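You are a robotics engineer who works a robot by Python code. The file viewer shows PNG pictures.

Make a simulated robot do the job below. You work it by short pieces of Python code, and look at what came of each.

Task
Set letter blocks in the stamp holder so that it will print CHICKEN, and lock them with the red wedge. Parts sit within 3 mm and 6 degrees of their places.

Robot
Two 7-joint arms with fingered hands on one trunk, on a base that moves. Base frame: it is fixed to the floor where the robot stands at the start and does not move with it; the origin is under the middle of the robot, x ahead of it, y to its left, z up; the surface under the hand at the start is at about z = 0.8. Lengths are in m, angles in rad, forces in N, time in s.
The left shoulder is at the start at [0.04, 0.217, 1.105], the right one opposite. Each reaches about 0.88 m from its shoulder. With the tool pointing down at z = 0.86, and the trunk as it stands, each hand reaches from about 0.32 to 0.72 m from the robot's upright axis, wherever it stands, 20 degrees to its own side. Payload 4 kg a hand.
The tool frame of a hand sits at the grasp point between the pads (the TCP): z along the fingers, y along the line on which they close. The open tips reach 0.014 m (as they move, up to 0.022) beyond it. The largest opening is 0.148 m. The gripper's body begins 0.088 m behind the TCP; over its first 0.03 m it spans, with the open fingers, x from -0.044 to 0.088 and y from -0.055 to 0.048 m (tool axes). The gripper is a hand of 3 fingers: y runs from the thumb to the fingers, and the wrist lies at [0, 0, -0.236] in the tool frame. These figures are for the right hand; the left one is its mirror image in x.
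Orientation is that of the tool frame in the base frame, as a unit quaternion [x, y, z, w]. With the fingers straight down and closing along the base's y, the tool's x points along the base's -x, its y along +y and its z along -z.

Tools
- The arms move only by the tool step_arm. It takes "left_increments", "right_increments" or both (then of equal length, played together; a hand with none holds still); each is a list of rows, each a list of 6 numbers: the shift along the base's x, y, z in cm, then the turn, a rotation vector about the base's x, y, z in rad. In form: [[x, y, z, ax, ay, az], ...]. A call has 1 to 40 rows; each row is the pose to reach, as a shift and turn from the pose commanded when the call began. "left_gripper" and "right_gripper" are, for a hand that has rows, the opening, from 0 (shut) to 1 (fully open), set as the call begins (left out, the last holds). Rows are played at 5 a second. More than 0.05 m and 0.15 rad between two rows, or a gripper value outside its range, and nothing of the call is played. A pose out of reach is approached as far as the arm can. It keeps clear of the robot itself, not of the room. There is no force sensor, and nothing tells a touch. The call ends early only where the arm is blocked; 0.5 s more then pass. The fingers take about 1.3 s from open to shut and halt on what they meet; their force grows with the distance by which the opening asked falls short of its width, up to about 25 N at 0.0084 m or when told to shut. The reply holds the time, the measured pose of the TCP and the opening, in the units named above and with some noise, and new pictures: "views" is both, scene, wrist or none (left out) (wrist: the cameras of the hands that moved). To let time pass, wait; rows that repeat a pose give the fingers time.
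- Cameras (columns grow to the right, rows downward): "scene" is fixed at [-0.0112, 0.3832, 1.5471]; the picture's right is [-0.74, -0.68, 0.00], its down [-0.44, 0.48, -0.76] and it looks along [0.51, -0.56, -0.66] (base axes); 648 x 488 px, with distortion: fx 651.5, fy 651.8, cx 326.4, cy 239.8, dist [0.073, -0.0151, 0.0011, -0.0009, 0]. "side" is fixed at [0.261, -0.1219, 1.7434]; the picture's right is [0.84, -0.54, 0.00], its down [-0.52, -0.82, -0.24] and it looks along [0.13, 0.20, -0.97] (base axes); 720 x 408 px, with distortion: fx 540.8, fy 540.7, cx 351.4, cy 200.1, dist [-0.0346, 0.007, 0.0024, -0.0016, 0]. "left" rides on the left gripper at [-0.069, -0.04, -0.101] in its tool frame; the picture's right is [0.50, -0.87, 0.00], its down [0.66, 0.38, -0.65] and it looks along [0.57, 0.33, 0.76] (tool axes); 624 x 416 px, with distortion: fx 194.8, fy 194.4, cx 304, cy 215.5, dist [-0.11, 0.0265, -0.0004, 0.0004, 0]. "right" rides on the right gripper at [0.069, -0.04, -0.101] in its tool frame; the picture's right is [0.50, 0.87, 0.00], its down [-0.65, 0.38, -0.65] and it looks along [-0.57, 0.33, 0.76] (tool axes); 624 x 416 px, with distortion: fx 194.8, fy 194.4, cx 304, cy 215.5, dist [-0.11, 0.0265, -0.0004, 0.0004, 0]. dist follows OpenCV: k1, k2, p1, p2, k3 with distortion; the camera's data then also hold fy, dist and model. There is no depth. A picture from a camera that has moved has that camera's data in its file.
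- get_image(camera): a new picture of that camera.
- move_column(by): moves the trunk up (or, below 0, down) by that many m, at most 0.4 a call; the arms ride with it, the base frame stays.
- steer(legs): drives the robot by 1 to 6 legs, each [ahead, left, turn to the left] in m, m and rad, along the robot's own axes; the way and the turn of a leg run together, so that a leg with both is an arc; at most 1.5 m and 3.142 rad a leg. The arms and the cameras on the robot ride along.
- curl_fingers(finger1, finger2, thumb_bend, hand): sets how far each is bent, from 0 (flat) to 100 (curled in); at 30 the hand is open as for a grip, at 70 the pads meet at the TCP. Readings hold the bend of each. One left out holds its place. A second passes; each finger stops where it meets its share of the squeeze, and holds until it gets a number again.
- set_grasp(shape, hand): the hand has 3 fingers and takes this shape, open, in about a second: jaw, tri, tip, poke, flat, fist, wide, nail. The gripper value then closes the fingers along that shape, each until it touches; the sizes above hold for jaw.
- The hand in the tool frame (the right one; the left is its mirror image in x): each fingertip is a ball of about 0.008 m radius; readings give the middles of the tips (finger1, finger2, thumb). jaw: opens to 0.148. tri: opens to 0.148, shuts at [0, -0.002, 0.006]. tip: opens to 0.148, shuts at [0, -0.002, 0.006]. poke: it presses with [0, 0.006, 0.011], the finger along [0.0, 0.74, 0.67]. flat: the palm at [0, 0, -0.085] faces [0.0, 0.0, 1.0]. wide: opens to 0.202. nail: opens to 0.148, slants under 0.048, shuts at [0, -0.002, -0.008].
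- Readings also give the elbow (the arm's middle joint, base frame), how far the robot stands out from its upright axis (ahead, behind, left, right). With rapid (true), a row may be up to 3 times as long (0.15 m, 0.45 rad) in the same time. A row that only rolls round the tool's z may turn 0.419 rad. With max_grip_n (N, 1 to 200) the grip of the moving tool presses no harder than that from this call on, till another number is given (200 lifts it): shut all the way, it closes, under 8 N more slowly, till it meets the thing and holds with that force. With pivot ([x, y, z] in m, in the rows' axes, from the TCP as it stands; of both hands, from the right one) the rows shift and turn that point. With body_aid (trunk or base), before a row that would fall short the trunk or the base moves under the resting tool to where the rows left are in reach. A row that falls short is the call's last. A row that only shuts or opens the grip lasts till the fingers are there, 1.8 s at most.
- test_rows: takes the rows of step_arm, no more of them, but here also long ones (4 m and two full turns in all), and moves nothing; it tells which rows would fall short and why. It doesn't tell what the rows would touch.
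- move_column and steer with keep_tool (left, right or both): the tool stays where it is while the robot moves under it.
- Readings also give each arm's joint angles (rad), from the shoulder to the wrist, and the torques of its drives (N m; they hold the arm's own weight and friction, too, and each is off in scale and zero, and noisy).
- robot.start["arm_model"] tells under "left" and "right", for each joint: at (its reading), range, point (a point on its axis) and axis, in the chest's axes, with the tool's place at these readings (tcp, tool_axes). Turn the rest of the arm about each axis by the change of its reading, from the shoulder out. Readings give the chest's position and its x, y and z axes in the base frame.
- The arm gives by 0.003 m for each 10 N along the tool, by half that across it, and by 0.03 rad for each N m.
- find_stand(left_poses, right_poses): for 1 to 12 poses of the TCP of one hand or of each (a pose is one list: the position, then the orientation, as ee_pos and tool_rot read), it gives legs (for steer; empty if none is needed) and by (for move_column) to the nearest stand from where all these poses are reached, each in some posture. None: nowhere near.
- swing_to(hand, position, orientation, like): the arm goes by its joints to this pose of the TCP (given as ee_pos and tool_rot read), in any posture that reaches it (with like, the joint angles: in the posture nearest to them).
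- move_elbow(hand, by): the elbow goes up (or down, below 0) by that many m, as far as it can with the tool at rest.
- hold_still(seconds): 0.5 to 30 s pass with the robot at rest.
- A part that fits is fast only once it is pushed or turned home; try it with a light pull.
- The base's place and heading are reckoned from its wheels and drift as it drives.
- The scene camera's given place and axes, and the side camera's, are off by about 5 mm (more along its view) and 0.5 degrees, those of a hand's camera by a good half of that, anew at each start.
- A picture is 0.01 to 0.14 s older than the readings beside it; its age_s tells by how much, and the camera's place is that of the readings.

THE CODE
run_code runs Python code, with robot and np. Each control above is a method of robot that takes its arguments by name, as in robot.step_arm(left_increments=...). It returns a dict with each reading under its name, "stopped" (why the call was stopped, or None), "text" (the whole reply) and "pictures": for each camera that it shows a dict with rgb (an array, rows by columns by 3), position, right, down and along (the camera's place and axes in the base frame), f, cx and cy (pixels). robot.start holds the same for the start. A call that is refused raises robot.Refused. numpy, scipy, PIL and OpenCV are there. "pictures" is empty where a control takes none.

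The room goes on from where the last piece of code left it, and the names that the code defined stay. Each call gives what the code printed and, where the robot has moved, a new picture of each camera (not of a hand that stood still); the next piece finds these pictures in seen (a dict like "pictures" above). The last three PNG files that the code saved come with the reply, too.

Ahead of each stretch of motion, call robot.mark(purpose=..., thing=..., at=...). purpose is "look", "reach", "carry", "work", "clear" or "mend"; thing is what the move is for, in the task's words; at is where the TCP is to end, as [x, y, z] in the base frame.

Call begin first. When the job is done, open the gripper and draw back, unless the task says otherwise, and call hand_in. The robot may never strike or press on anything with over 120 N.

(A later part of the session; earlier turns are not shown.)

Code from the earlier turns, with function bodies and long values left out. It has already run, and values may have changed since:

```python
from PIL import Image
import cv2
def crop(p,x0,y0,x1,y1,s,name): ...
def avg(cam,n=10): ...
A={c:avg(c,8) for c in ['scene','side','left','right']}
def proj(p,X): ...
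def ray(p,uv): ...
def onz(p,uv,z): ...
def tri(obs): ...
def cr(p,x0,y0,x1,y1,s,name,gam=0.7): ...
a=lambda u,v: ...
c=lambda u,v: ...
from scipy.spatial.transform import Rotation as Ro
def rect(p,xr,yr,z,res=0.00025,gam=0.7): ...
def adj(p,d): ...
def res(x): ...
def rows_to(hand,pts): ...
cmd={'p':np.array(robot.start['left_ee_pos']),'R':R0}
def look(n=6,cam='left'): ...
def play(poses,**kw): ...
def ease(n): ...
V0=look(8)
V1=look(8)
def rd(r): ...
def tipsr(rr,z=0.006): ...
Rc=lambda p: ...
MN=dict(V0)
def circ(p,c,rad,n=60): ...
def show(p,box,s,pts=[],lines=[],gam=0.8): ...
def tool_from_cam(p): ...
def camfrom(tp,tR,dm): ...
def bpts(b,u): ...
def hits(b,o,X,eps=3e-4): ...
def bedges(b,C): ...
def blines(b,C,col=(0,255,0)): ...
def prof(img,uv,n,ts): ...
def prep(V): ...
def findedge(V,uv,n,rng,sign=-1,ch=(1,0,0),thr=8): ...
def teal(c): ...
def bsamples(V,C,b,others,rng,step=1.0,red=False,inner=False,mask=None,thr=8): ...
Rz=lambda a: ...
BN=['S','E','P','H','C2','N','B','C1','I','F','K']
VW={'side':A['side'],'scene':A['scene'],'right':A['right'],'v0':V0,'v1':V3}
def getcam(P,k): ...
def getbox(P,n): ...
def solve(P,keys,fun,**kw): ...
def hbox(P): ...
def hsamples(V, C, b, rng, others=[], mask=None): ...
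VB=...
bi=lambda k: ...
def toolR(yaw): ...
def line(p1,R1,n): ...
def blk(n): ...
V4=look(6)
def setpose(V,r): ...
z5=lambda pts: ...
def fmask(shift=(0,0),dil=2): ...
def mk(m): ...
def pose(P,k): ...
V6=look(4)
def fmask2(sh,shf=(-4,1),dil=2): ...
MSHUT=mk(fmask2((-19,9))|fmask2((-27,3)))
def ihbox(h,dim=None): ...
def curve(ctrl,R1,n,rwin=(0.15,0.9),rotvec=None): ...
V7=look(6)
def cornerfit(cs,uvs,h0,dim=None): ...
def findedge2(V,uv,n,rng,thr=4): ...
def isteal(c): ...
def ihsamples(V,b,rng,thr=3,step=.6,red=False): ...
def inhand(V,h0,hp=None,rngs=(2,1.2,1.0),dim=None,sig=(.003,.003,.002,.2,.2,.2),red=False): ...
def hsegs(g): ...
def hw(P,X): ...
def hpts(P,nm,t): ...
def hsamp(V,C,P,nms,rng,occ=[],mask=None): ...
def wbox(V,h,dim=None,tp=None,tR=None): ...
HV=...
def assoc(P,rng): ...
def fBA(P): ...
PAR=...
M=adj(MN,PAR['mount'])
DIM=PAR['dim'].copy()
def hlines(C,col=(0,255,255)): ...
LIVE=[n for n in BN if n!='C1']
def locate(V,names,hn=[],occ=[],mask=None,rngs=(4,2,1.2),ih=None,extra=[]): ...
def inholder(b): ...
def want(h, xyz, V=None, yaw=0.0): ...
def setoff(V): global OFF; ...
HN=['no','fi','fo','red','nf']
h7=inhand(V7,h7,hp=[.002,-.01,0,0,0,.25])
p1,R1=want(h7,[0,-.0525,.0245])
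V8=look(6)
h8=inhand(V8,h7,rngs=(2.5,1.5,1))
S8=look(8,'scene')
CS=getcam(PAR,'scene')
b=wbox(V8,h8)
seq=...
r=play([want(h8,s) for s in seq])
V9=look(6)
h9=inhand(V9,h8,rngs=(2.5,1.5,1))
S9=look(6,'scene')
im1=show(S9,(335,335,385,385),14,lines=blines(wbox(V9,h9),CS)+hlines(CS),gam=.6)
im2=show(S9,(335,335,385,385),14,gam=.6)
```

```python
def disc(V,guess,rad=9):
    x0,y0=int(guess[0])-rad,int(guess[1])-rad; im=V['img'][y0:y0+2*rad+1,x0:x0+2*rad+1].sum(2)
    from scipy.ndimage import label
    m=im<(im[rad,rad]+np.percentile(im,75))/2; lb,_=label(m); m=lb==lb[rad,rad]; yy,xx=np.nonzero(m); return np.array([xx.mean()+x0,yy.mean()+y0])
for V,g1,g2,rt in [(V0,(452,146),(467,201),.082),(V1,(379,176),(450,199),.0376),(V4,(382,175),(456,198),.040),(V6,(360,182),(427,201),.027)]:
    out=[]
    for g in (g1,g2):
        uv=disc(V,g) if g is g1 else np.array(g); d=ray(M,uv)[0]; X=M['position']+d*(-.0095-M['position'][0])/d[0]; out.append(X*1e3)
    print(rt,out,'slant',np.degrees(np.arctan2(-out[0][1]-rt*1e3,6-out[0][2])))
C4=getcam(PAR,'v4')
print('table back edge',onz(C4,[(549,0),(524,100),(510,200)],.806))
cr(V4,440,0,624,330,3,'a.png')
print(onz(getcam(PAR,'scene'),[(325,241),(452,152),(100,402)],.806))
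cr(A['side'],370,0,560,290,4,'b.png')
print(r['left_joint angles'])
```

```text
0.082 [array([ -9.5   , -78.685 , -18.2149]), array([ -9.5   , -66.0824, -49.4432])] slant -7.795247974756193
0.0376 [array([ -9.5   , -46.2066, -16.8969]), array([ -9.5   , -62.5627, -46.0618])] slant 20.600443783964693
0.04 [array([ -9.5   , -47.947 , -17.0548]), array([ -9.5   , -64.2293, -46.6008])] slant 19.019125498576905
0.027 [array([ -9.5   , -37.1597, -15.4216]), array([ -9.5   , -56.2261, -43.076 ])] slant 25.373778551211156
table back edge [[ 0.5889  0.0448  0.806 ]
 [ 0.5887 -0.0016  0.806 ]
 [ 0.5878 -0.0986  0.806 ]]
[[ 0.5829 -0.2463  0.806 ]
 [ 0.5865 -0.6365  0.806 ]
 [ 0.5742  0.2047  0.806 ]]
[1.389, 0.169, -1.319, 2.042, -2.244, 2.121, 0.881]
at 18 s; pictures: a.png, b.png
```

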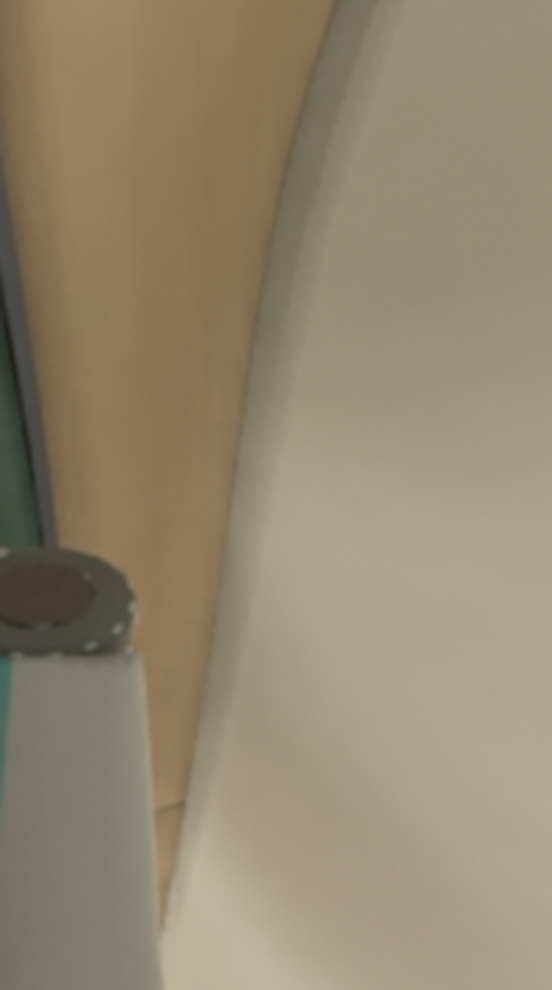

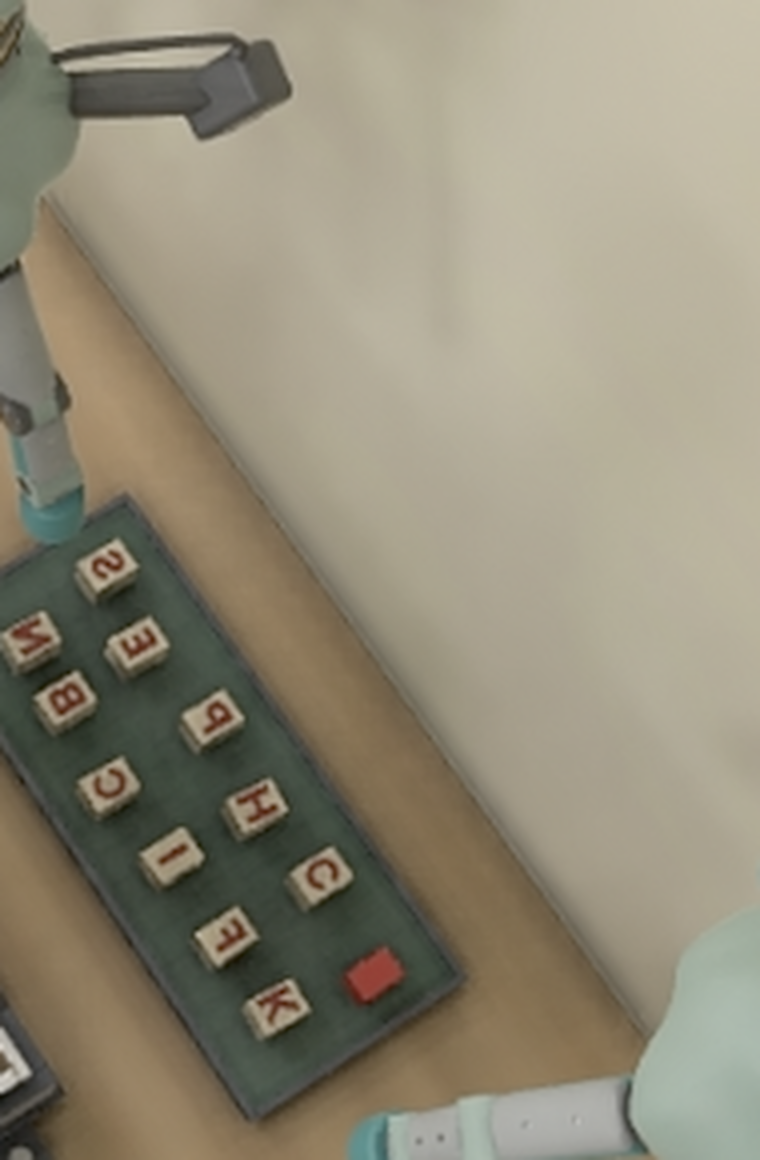

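```python
robot.mark(purpose='clear',thing='letter block C',at=[0.332,-0.038,0.915])
r=robot.curl_fingers(finger2=63.5,thumb_bend=57,hand='left'); rd(r)
V10=look(4); setpose(V10,r)
Image.fromarray(show(V10,(250,120,380,240),8,lines=hlines(V9['C']),gam=.7)).save('a.png')
S10=look(4,'scene')
def slotbox(y,x=0,yaw=0,z=None): return (hw(PAR,[x,y,(DIM[2]-PAR['hg'][4]) if z is None else z])[0],Rz(PAR['hold'][2]+yaw),DIM)
im1=show(S10,(335,335,385,385),14,lines=blines(slotbox(-.0555),CS)+hlines(CS),gam=.6); im2=show(S10,(335,335,385,385),14,gam=.6)
Image.fromarray(np.hstack([im1,im2])).save('b.png')
```

```text
{'ee_pos': [0.327, -0.0408, 0.8873], 'tool_rot': [-0.609, 0.788, 0.009, -0.09], 'grip_width': 0.0247, 'bend': [69.0, 62.0, 56.0], 'fingertips': [[-0.0092, 0.0053, 0.0058], [0.0192, 0.0114, 0.0069], [0.0007, -0.0349, 0.006]]} 19.0
at 19 s; pictures: scene, left, side, a.png, b.png
```

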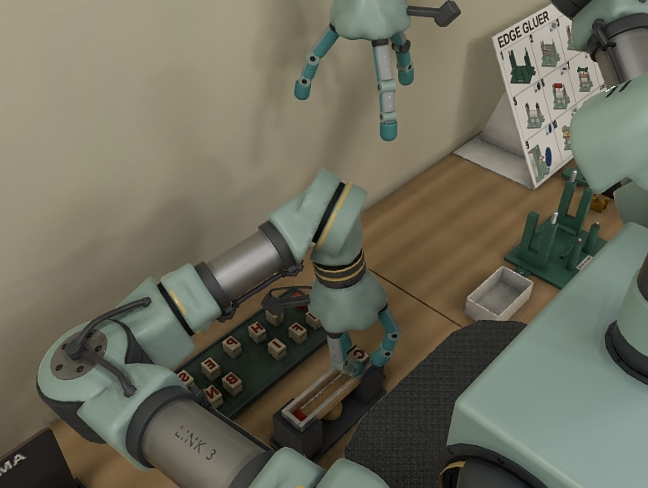

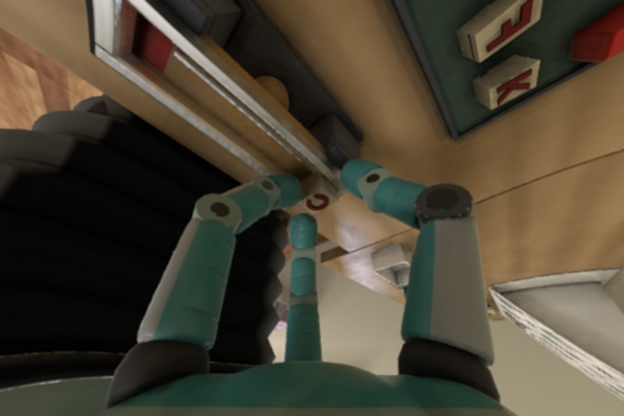

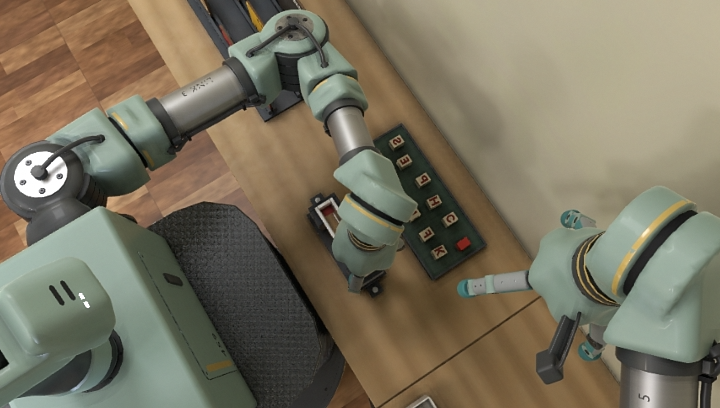

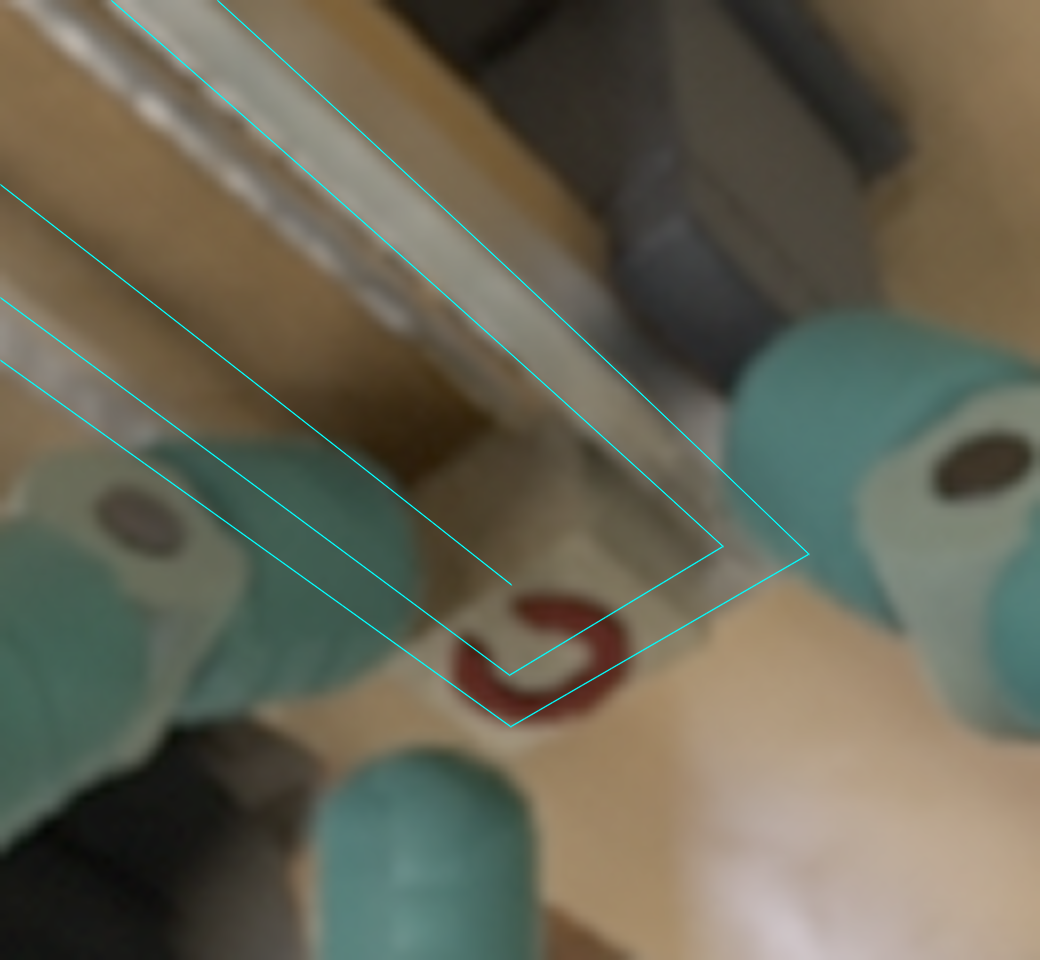

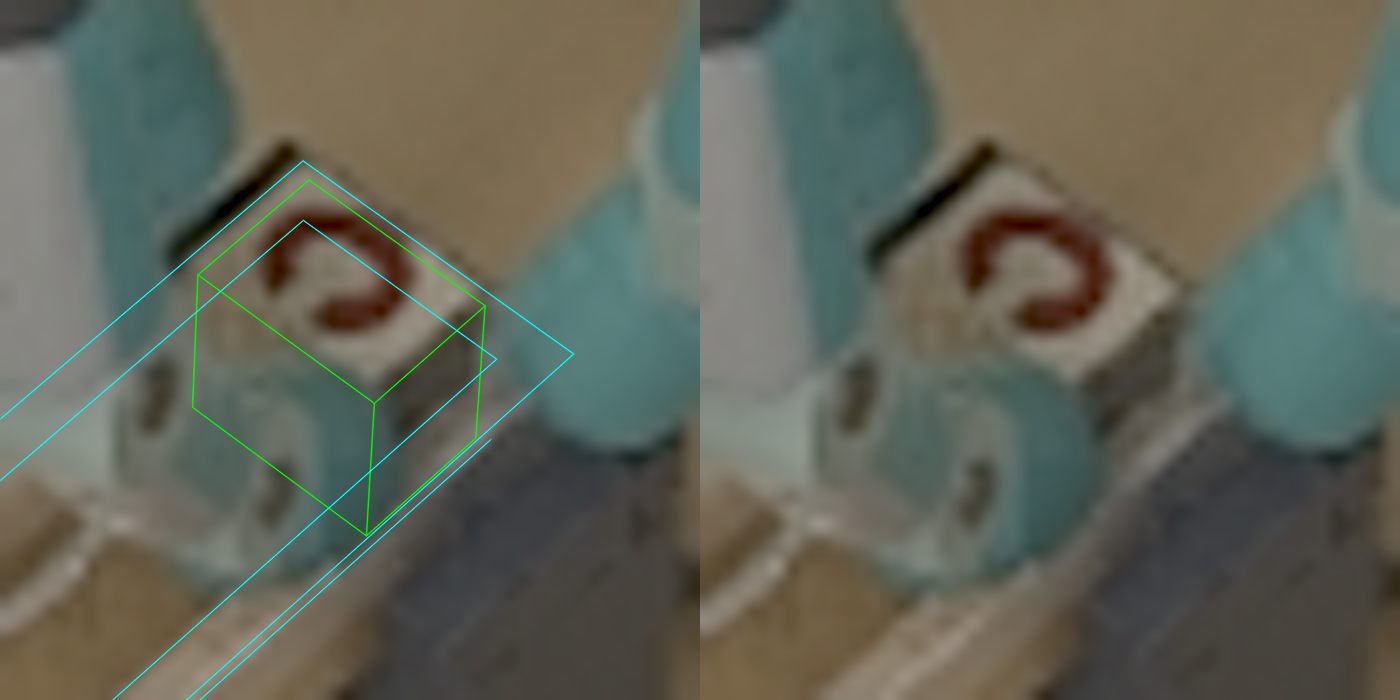

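```python
TILT=np.radians(12)
RT0=Ro.from_rotvec([-TILT,0,0])*toolR(np.radians(30))
RB0=RT0.inv().as_matrix()
PIN=np.array([-.433,-.25,0])*.0225+[0,0,.006]
def pinchpose(c,yaw):
    # commanded pose that puts the middle between the two pinching tips at c
    Rt=Ro.from_rotvec([0,0,yaw])*RT0
    return np.array(c)-Rt.apply(PIN)-OFF[0],OFF[1].inv()*Rt
OFF=(np.array([-.001,0,.0026]),Ro.from_rotvec([-.003,0,0]))
p1,R1=pinchpose(blk('H')+[.001,0,.016],PAR['H'][2])
p0=cmd['p'].copy()
poses=curve([p0+[0,.002,.035],p0+[.03,.005,.045],p1+[-.02,0,.055],p1],R1,15,rwin=(.15,.95))
rows=[[*map(float,(p-cmd['p'])*100),*map(float,(R*cmd['R'].inv()).as_rotvec())] for p,R in poses]
print(robot.test_rows(left_increments=rows)['text']); print(np.array([p for p,_ in poses]))
robot.mark(purpose='reach',thing='letter block H',at=[float(v) for v in p1-[0,0,.02]])
r=play(poses,max_grip_n=6); rd(r)
r=robot.curl_fingers(finger1=60.5,finger2=30,thumb_bend=60.5,hand='left'); rd(r)
S11=look(8,'scene'); D11=look(8,'side'); CD=getcam(PAR,'side')
im1=show(S11,(335,335,385,385),12,lines=blines(slotbox(-.0555),CS)+hlines(CS),gam=.6); im2=show(S11,(335,335,385,385),12,gam=.6)
im3=show(D11,(340,240,390,290),12,lines=blines(slotbox(-.0555),CD)+hlines(CD),gam=.9); im4=show(D11,(340,240,390,290),12,gam=.9)
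Image.fromarray(np.vstack([np.hstack([im1,im2]),np.hstack([im3,im4])])).save('b.png')
```

```text
every row is in reach
left fingertips at the last pose, as now bent (base frame): [[0.494, -0.019, 0.846], [0.499, -0.047, 0.851], [0.533, -0.012, 0.844]]
[[ 0.3287 -0.0403  0.8878]
 [ 0.3291 -0.0398  0.8962]
 [ 0.3315 -0.0389  0.9099]
 [ 0.3428 -0.0371  0.9247]
 [ 0.3635 -0.0351  0.9263]
 [ 0.3842 -0.0332  0.9242]
 [ 0.4048 -0.0313  0.921 ]
 [ 0.4253 -0.0294  0.9171]
 [ 0.4453 -0.0276  0.9111]
 [ 0.4639 -0.0262  0.9016]
 [ 0.4801 -0.025   0.8885]
 [ 0.4923 -0.0244  0.8735]
 [ 0.4991 -0.0241  0.8613]
 [ 0.5024 -0.0241  0.8536]
 [ 0.5033 -0.0241  0.851 ]]
{'ee_pos': [0.501, -0.0239, 0.8536], 'tool_rot': [0.83, -0.547, 0.046, 0.093], 'grip_width': 0.0247, 'bend': [69.0, 63.0, 56.0], 'fingertips': [[-0.0092, 0.0053, 0.0058], [0.0181, 0.0103, 0.0068], [0.0007, -0.0349, 0.006]]} 22.5
{'ee_pos': [0.5009, -0.024, 0.8537], 'tool_rot': [0.83, -0.548, 0.046, 0.094], 'grip_width': 0.0232, 'bend': [65.0, 52.0, 61.0], 'fingertips': [[-0.015, 0.0087, 0.0064], [0.0343, 0.0205, 0.0116], [0.0, -0.0272, 0.0064]]} 23.9
at 24 s; pictures: scene, left, side, b.png
```

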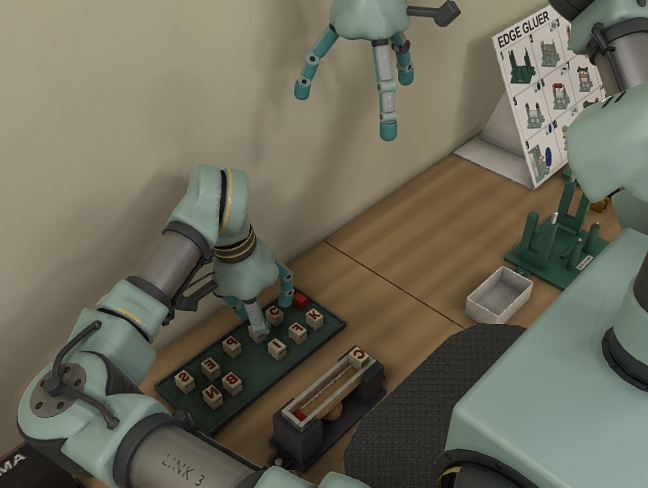

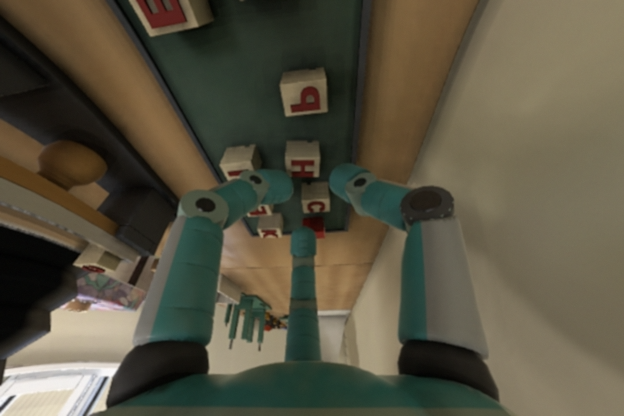

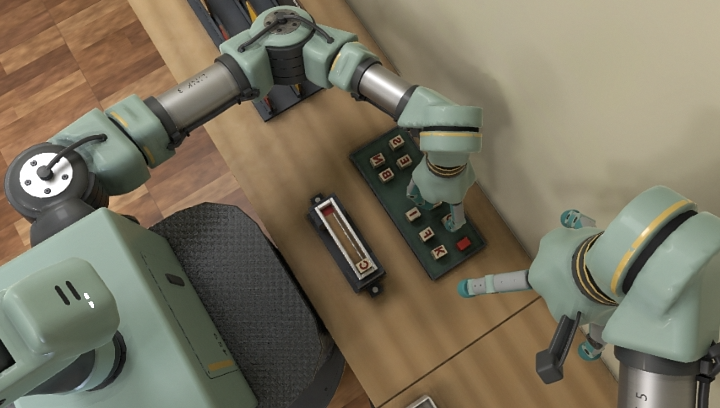

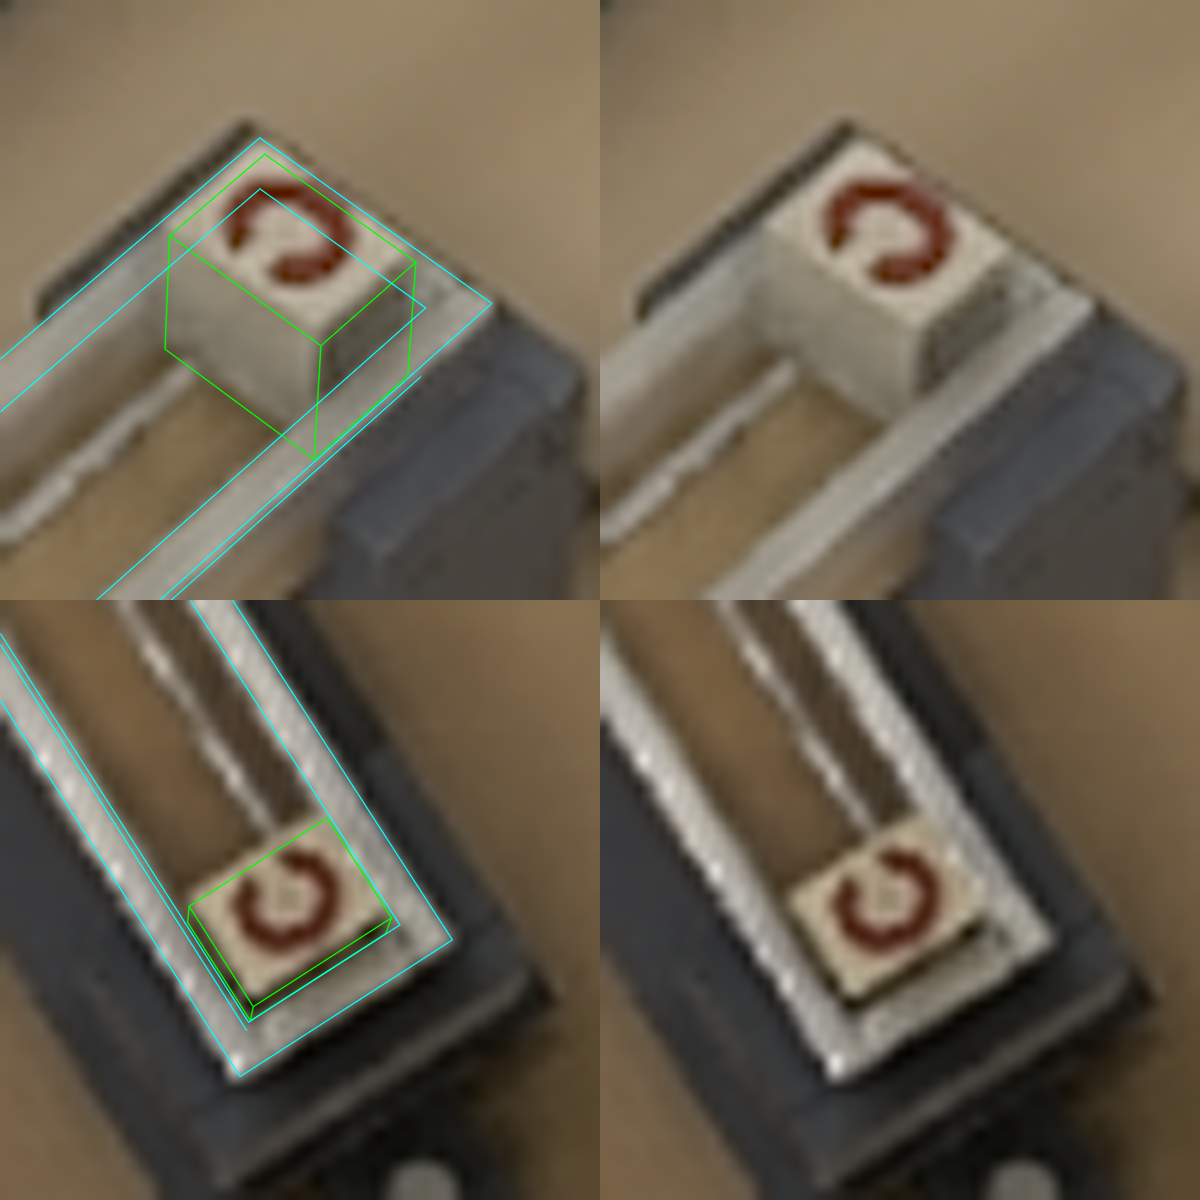

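```python
r=robot.hold_still(seconds=2.3); rd(r)
V12=look(6); setpose(V12,r)
def fit_multi(views,b0,occ=[],free=[0,1,2,3,4,5],sig=(.003,.003,.003,.05,.05,.05),rngs=(1.5,1.0,.8),dim=None,red=False):
    # pose of one box from several calibrated views; b0=(top centre, R, dim)
    global M
    P={'h':np.zeros(6)}; dim=b0[2]
    bx=lambda P:(b0[0]+P['h'][:3],Ro.from_rotvec(P['h'][3:]).as_matrix()@b0[1],dim)
    M0=M
    for rng in rngs:
        Ob=[]
        for V,C in views:
            M=C; U,Q,N,S=ihsamples(V,bx(P),rng,thr=4,red=red); M=M0
            X=bpts(bx(P),U); ok=np.ones(len(X),bool)
            for o in occ: ok&=~hits(o,C['position'],X,-3e-4)
            if 'mask' in V and V['mask'] is not None: ok&=V['mask'](X,Q)
            Ob.append((C,U[ok],Q[ok],N[ok]))
        def f(P):
            e=np.concatenate([((proj(C,bpts(bx(P),U))-Q)*N).sum(1) for C,U,Q,N in Ob])/.4
            return np.r_[e,P['h']/np.array(sig)],np.r_[np.full(len(e),.8),np.zeros(6)]
        P,sd=solve(P,['h'],f,its=2)
    print('n',[len(o[1]) for o in Ob],'med %.2f'%(np.median(np.abs(f(P)[0]))*.4),end=' '); inholder(bx(P)); return bx(P)
def walls():
    wo,wi,lo,li,fd,yr=PAR['hg']; Rh=Rz(PAR['hold'][2])
    return [(hw(PAR,[s*(wo+wi)/2,0,0])[0],Rh,np.array([wo-wi,2*lo,.012])) for s in(-1,1)]+[(hw(PAR,[0,s*(lo+li)/2,0])[0],Rh,np.array([2*wo,lo-li,.012])) for s in(-1,1)]
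PL={}
PL['C1']=fit_multi([(S11,CS),(D11,CD)],slotbox(-.0548,z=.0095),walls(),sig=(.003,.003,.003,.02,.02,.05))
cr(V12,200,60,420,280,5,'a.png')
```

```text
{'ee_pos': [0.5009, -0.024, 0.8537], 'tool_rot': [0.83, -0.548, 0.046, 0.094], 'grip_width': 0.0312, 'bend': [60.0, 33.0, 59.0], 'fingertips': [[-0.0228, 0.0134, 0.0067], [0.0661, 0.0378, 0.0068], [0.0, -0.0272, 0.0064]]} 26.2
n [75, 55] med 0.10 top [  0.  -54.6  10.9] bottom [ -0.  -54.7  -8.6] rot deg [-0.1  0.1  0.4]
at 26 s; pictures: scene, left, side, a.png
```

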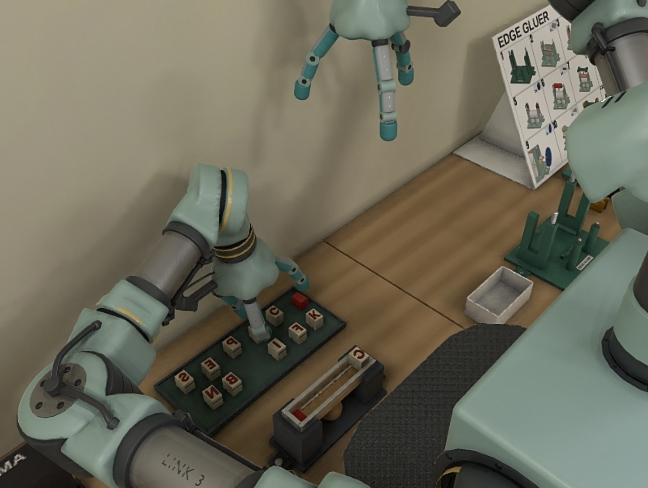

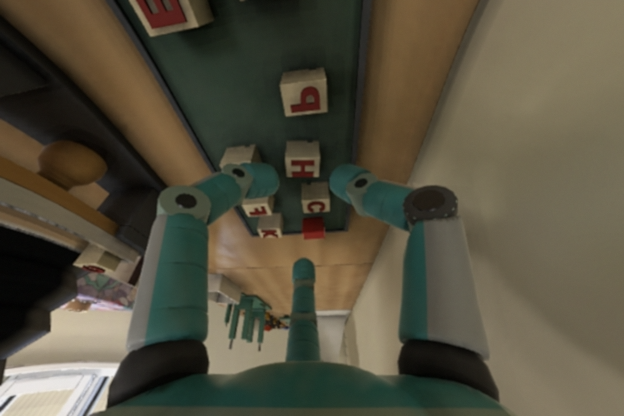

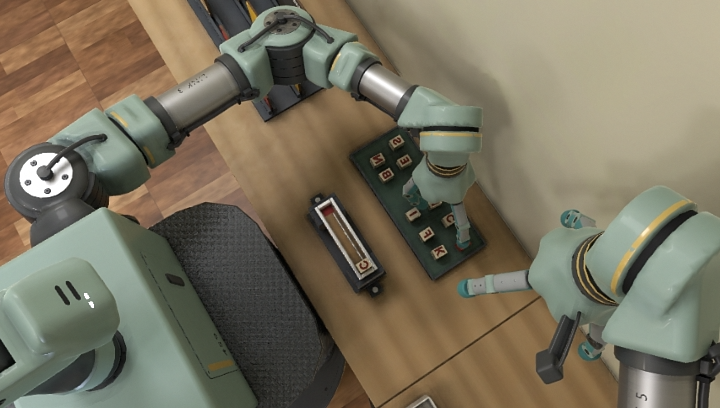

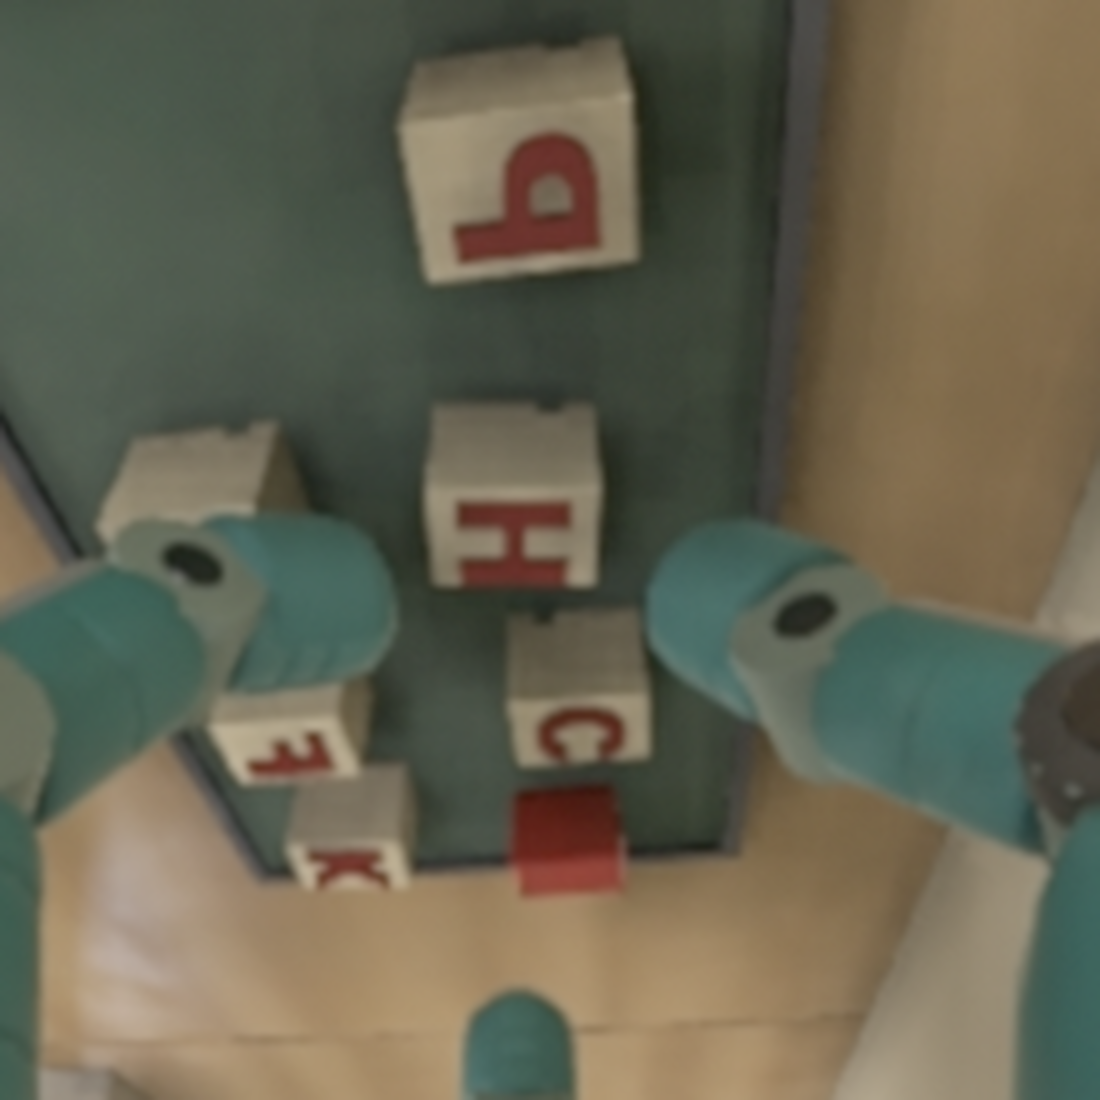

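```python
z6=lambda pts:np.array(pts)/5+[200,60]
FQ=[z6([(400,610),(385,550),(330,510),(205,512),(140,515),(100,550),(0,590),(-200,620),(-350,1500),(50,1500),(45,830),(215,700),(350,685),(390,655)]),
    z6([(642,600),(665,545),(720,515),(790,522),(890,585),(895,600),(1070,635),(1300,620),(1450,1500),(1000,1500),(1040,860),(830,785),(790,775),(740,715),(665,670)]),
    z6([(460,1040),(480,995),(520,985),(560,1000),(580,1040),(620,1500),(420,1500)])]
def fmaskB(shs,dil=2):
    m=np.zeros((416,624),np.uint8)
    for sh in shs:
        for p,s in zip(FQ,[(sh,sh*.4),(-sh,sh*.4),(0,0)]): cv2.fillPoly(m,[np.round(p+s).astype(np.int32)],1)
    m[355:]=1
    return cv2.dilate(m,cv2.getStructuringElement(cv2.MORPH_ELLIPSE,(2*dil+1,2*dil+1)))
MO=mk(fmaskB([-1,0])); MS=mk(fmaskB([0,4,8]))
V12['mask']=MO; VW['v12']=V12; PAR['v12']=np.zeros(6); VB['v12']=['E','P','H','C2','I','F','K']
V8['mask']=MSHUT; V8['occ']=[wbox(V8,h8)]; VW['v8']=V8; PAR['v8']=np.r_[V8['p']-V8['tp'],(V8['R']*V8['tR'].inv()).as_rotvec()]; VB['v8']=['K','F']; HV['v8']=['no','fi','fo','red','lo']
for k in HV: HV[k]=[n for n in HV[k] if n!='nf' and not(n=='red' and k in('scene','right'))]
PAR['hg'][4]=.0095
def assoc(P,rng):
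    O={};OH={}
    for k in VB:
        C=getcam(P,k); bx={n:getbox(P,n) for n in BN}; gone=VW[k].get('gone',[])
        O[k]=[(n,)+bsamples(VW[k],C,bx[n],[bx[m] for m in BN if m!=n and m not in gone],rng,mask=VW[k].get('mask'),inner=k in('v1','v4','v5','v12')) for n in VB[k]]
        OH[k]=hsamp(VW[k],C,P,HV.get(k,[]),rng,VW[k].get('occ',[]),VW[k].get('mask'))
    return O,OH
locate(V12,VB['v12'],mask=MO); PAR['v12']=np.r_[V12['p']-V12['tp'],(V12['R']*V12['tR'].inv()).as_rotvec()]
fBA0=fBA
def fBA(P):
    r_,rob=fBA0(P); return np.r_[r_,(P['hg'][4]-.0095)/.0002],np.r_[rob,0]
for rng in [1.5,1.2]:
    O,OH=assoc(PAR,rng); PAR,SD=solve(PAR,[k for k in PAR if k!='hdim'],fBA,its=2)
    rr,rob=fBA(PAR); print(len(rr),np.median(np.abs(rr[rob>0]))*.5)
for k in PAR: print(k,PAR[k],SD.get(k))
M=adj(MN,PAR['mount']); DIM=PAR['dim'].copy(); CS=getcam(PAR,'scene'); CD=getcam(PAR,'side')
locate(V12,VB['v12'],mask=MO); setoff(V12)
def pinchinfo(V,n):
    b=getbox(PAR,n); T=V['p']+V['R'].apply(V['tips']); print('tips in block frame',np.round((T-b[0])@b[1]*1e3,1).tolist())
pinchinfo(V12,'H')
Image.fromarray(show(V12,(200,60,420,260),5,lines=sum([blines(getbox(PAR,n),V12['C']) for n in VB['v12']],[]),pts=[(proj(M,circ(M,c_,.008)),(255,255,0)) for c_ in V12['tips']])).save('a.png')
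```

```text
loc 594 med 0.13 d [ 0.7 -1.2 -0.1  2.9 -2.6  1.6] sd [0.05 0.04 0.08] off [-1.7 -1.1  2.6] [-0.1 -0.8 -1.4]
7780 0.10268266336441713
7718 0.1018428208862102
side [-0.0032 -0.0045 -0.0008 -0.0047  0.0052  0.0024] [0.002  0.002  0.0023 0.0022 0.0022 0.0018]
scene [-0.0003 -0.0016 -0.0063  0.0068 -0.0061 -0.0088] [0.0016 0.0018 0.002  0.0016 0.0017 0.0015]
right [ 0.0008 -0.0009 -0.0002 -0.     -0.003   0.0028] [0.0011 0.0013 0.0015 0.002  0.002  0.0022]
mount [ 0.0004  0.0002  0.0073 -0.0023  0.0013 -0.004 ] [0.0006 0.0011 0.0012 0.001  0.0014 0.0014]
zt [0.8294] [0.0017]
dim [0.0218 0.0158 0.0193] [0.0001 0.     0.0001]
v0 [-0.0001 -0.      0.0008 -0.0005  0.0001  0.0002] [0.0006 0.0006 0.0005 0.0016 0.0017 0.001 ]
v1 [-0.0008  0.0002 -0.0002  0.0007 -0.0002 -0.    ] [0.0003 0.0003 0.0003 0.0013 0.0016 0.0009]
bias [0.1845 0.0627 0.0574 0.3104] [0.0258 0.0305 0.0306 0.0263]
S [0.5082 0.1127 0.0038] [0.0005 0.0005 0.0088]
E [ 0.4995  0.0748 -0.0449] [0.0005 0.0005 0.0026]
P [ 0.508   0.029  -0.0011] [0.0005 0.0005 0.0031]
H [ 0.5017 -0.0141 -0.1103] [0.0005 0.0006 0.0067]
C2 [ 0.5079 -0.0546 -0.0099] [0.0006 0.0006 0.0108]
N [ 0.4607  0.1026 -0.0578] [0.0005 0.0005 0.0026]
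B [ 0.4583  0.0709 -0.0037] [0.0005 0.0005 0.0033]
C1 [ 0.4527  0.0281 -0.0465] [0.0005 0.0005 0.0045]
I [ 0.4582 -0.0127 -0.0045] [0.0005 0.0006 0.0041]
F [ 0.4581 -0.0545 -0.0058] [0.0006 0.0006 0.0044]
K [ 0.4594 -0.0916 -0.0738] [0.0006 0.0007 0.0062]
hold [ 0.3335  0.0085 -0.0025  0.8717] [0.0006 0.0006 0.0017 0.0016]
hdim [0.0345 0.1396 0.01  ] None
v4 [ 0.0002 -0.0003  0.0001 -0.0004  0.0006  0.0013] [0.0003 0.0003 0.0003 0.0011 0.0014 0.0009]
hg [0.0169 0.0122 0.0697 0.0642 0.0095 0.0493] [0.     0.     0.0002 0.0002 0.0002 0.0001]
v7 [ 0.0001  0.0011 -0.0002  0.0006  0.0019 -0.0002] [0.0003 0.0003 0.0003 0.0013 0.0013 0.001 ]
v5 [-0.0007 -0.     -0.0001 -0.0017  0.0006 -0.0009] [0.0003 0.0003 0.0003 0.0011 0.0012 0.0009]
v12 [ 0.0004 -0.0007 -0.      0.0023 -0.0013  0.001 ] [0.0004 0.0004 0.0003 0.0013 0.0016 0.001 ]
v8 [ 0.001  -0.0003 -0.0004 -0.0007  0.0014  0.0005] [0.0003 0.0003 0.0003 0.0014 0.0013 0.001 ]
loc 595 med 0.11 d [ 0.4 -0.7 -0.   2.4 -1.2  1. ] sd [0.05 0.04 0.08] off [-2.  -0.7  2.7] [-0.7  0.6 -2. ]
tips in block frame [[-22.2, 1.0, 15.1], [0.4, -86.6, 33.3], [24.4, 1.1, 15.2]]
at 26 s; pictures: a.png
```

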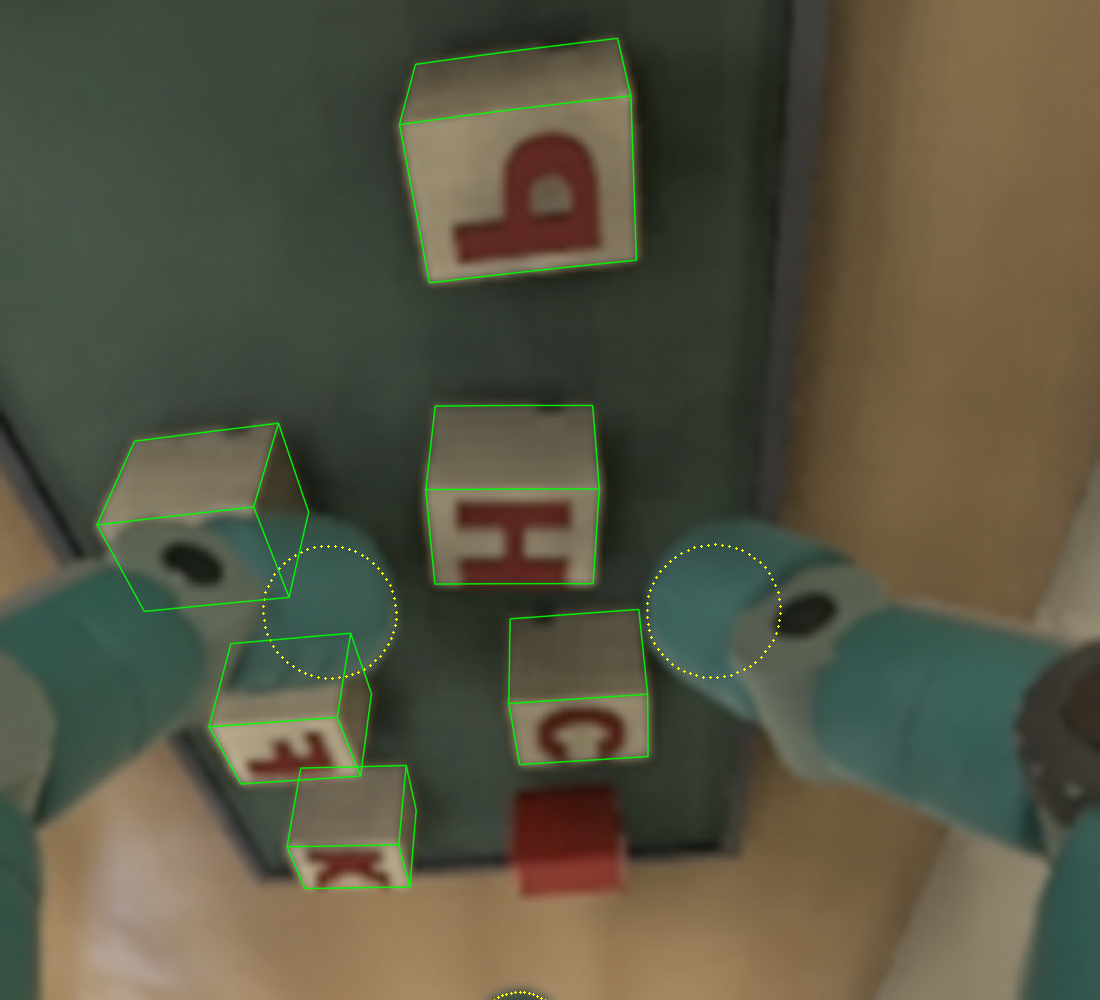

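```python
PIN=np.array([-.433,-.25,0])*.022+[0,0,.0063]
r=robot.curl_fingers(finger1=61.7,thumb_bend=61.7,hand='left'); rd(r)
def gp(n,d): return blk(n)+Rz(PAR[n][2])@np.array(d)
T=np.array(r['left_fingertips']); print('sep',np.linalg.norm(T[0]-T[2]))
pg,Rg=pinchpose(gp('H',[.001,-.001,-.0035]),PAR['H'][2]); p0=cmd['p'].copy()
poses=[(np.r_[(p0+(pg-p0)*a)[:2],p0[2]+(pg[2]-p0[2])*s],Rg) for s,a in zip([.12,.4,.68,.88,1],[.6,1,1,1,1])]
r=play(poses); rd(r)
V13=look(5); setpose(V13,r); locate(V13,['E','P','C2','K','F'],mask=MS); pinchinfo(V13,'H')
Image.fromarray(show(V13,(220,110,400,260),6,lines=sum([blines(getbox(PAR,n),V13['C']) for n in ['H','I']],[]),pts=[(proj(M,circ(M,c_,.008)),(255,255,0)) for c_ in V13['tips']])).save('a.png')
```

```text
{'ee_pos': [0.5009, -0.024, 0.8537], 'tool_rot': [0.83, -0.548, 0.046, 0.094], 'grip_width': 0.0276, 'bend': [61.0, 32.0, 60.0], 'fingertips': [[-0.0206, 0.0127, 0.006], [0.0667, 0.0395, 0.0057], [-0.0005, -0.0251, 0.0061]]} 27.1
sep 0.04281191422956932
{'ee_pos': [0.5015, -0.024, 0.8332], 'tool_rot': [0.832, -0.544, 0.045, 0.094], 'grip_width': 0.0276, 'bend': [61.0, 32.0, 60.0], 'fingertips': [[-0.0206, 0.0127, 0.006], [0.0667, 0.0395, 0.0057], [-0.0005, -0.0251, 0.0061]]} 28.6
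loc 442 med 0.13 d [ 0.2 -0.6  0.6  0.8 -0.8  1.3] sd [0.03 0.04 0.07] off [-1.9 -0.7  2.2] [ 1.2  4.2 -1.8]
tips in block frame [[-20.2, -0.4, -3.7], [0.3, -87.4, 14.9], [22.6, 1.0, -4.3]]
at 29 s; pictures: scene, left, side, a.png
```

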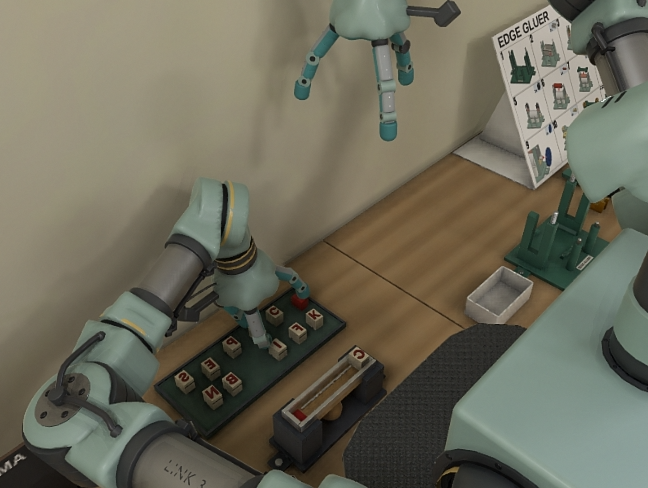

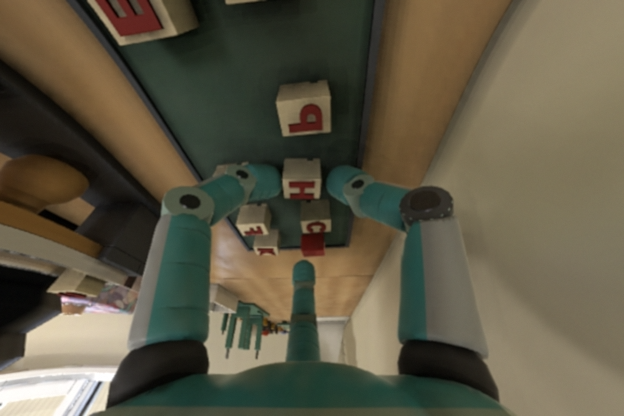

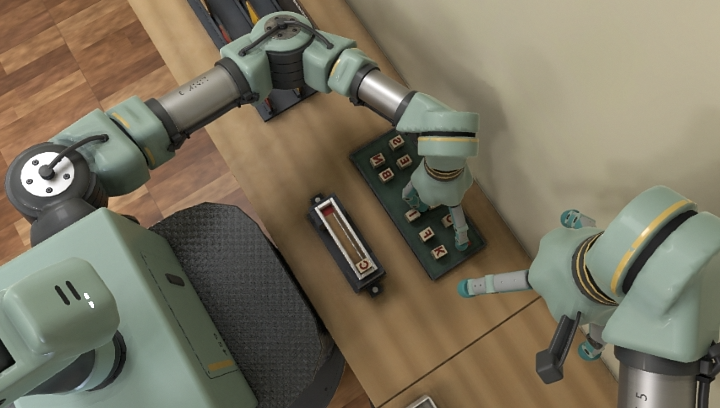

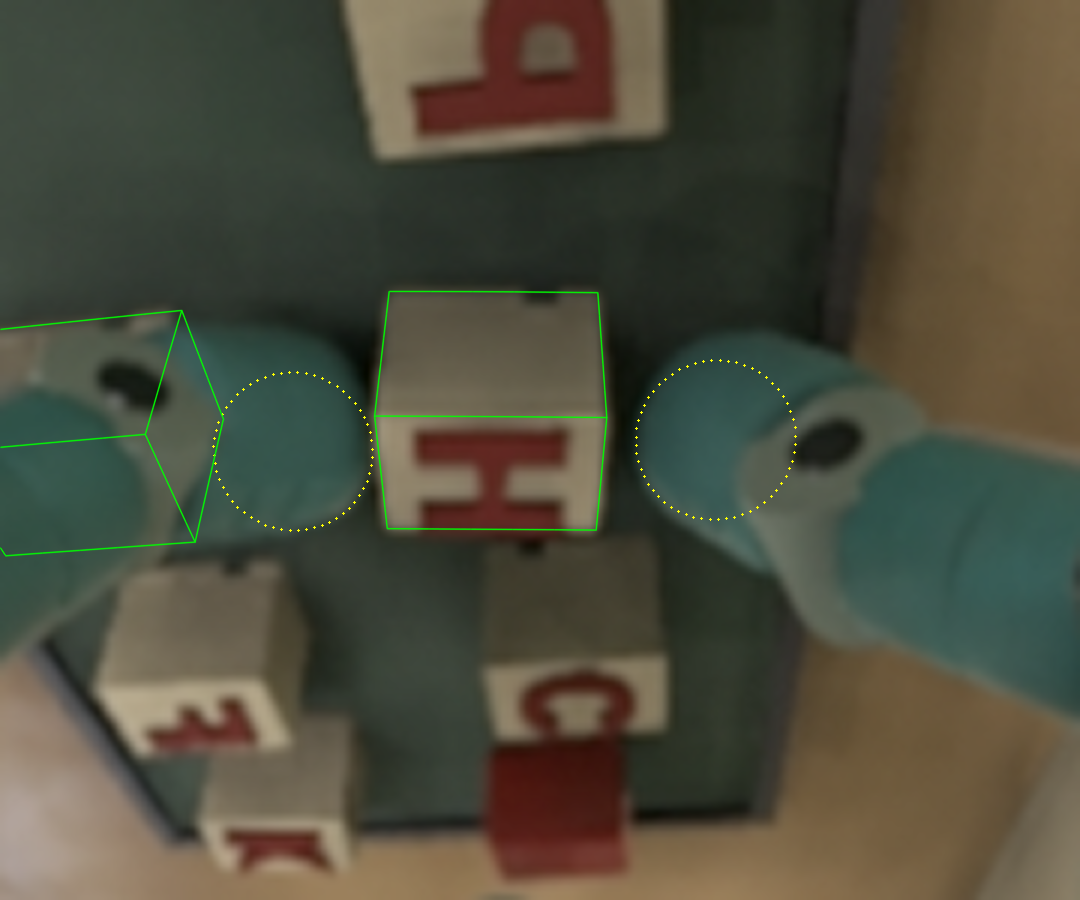

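```python
r=robot.curl_fingers(finger1=64.3,thumb_bend=64.3,hand='left'); rd(r)
V14=look(5); setpose(V14,r); locate(V14,['E','P','C2','K','F'],mask=MS); pinchinfo(V14,'H')
def hfrom(V,b): return np.r_[V['R'].inv().apply(b[0]-V['p']),Ro.from_matrix(RB0.T@V['R'].inv().as_matrix()@b[1]).as_rotvec()]
h0=hfrom(V14,getbox(PAR,'H')); print(h0)
h=inhand(V14,h0,rngs=(3,1.5,1),sig=(.002,.002,.001,.1,.1,.1))
def tipsblk(V,h):
    b=ihbox(h); print('tips in held block',np.round((V['tips']-b[0])@b[1]*1e3,1).tolist())
tipsblk(V14,h)
Image.fromarray(show(V14,(250,130,360,230),10,lines=blines(ihbox(h),M),pts=[(V14['Q'],(255,0,0))]+[(proj(M,circ(M,c_,.008)),(255,255,0)) for c_ in V14['tips']])).save('a.png')
```

```text
{'ee_pos': [0.5015, -0.0241, 0.8332], 'tool_rot': [0.832, -0.544, 0.045, 0.094], 'grip_width': 0.0191, 'bend': [63.0, 30.0, 64.0], 'fingertips': [[-0.0173, 0.0111, 0.0055], [0.0701, 0.0409, 0.0061], [-0.0003, -0.0188, 0.006]]} 29.8
loc 435 med 0.14 d [ 0.2 -0.6  0.6  0.7 -0.7  2.2] sd [0.03 0.04 0.07] off [-1.9 -0.8  2.2] [ 1.   4.2 -0.9]
tips in block frame [[-17.2, -2.5, -2.9], [0.9, -91.3, 15.2], [17.2, -2.4, -3.5]]
[-0.0103 -0.0047  0.0021 -0.0013 -0.0038 -0.0011]
inhand 149 med 0.14 [-8.7 -4.4  2. ] [-0.7  0.3  0.9] sd [0.1 0.1 0.2] [0.4 0.4 0.4]
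tips in held block [[-17.7, -0.7, -3.5], [-1.2, -89.9, 13.7], [16.7, -1.1, -3.9]]
at 30 s; pictures: scene, left, side, a.png
```

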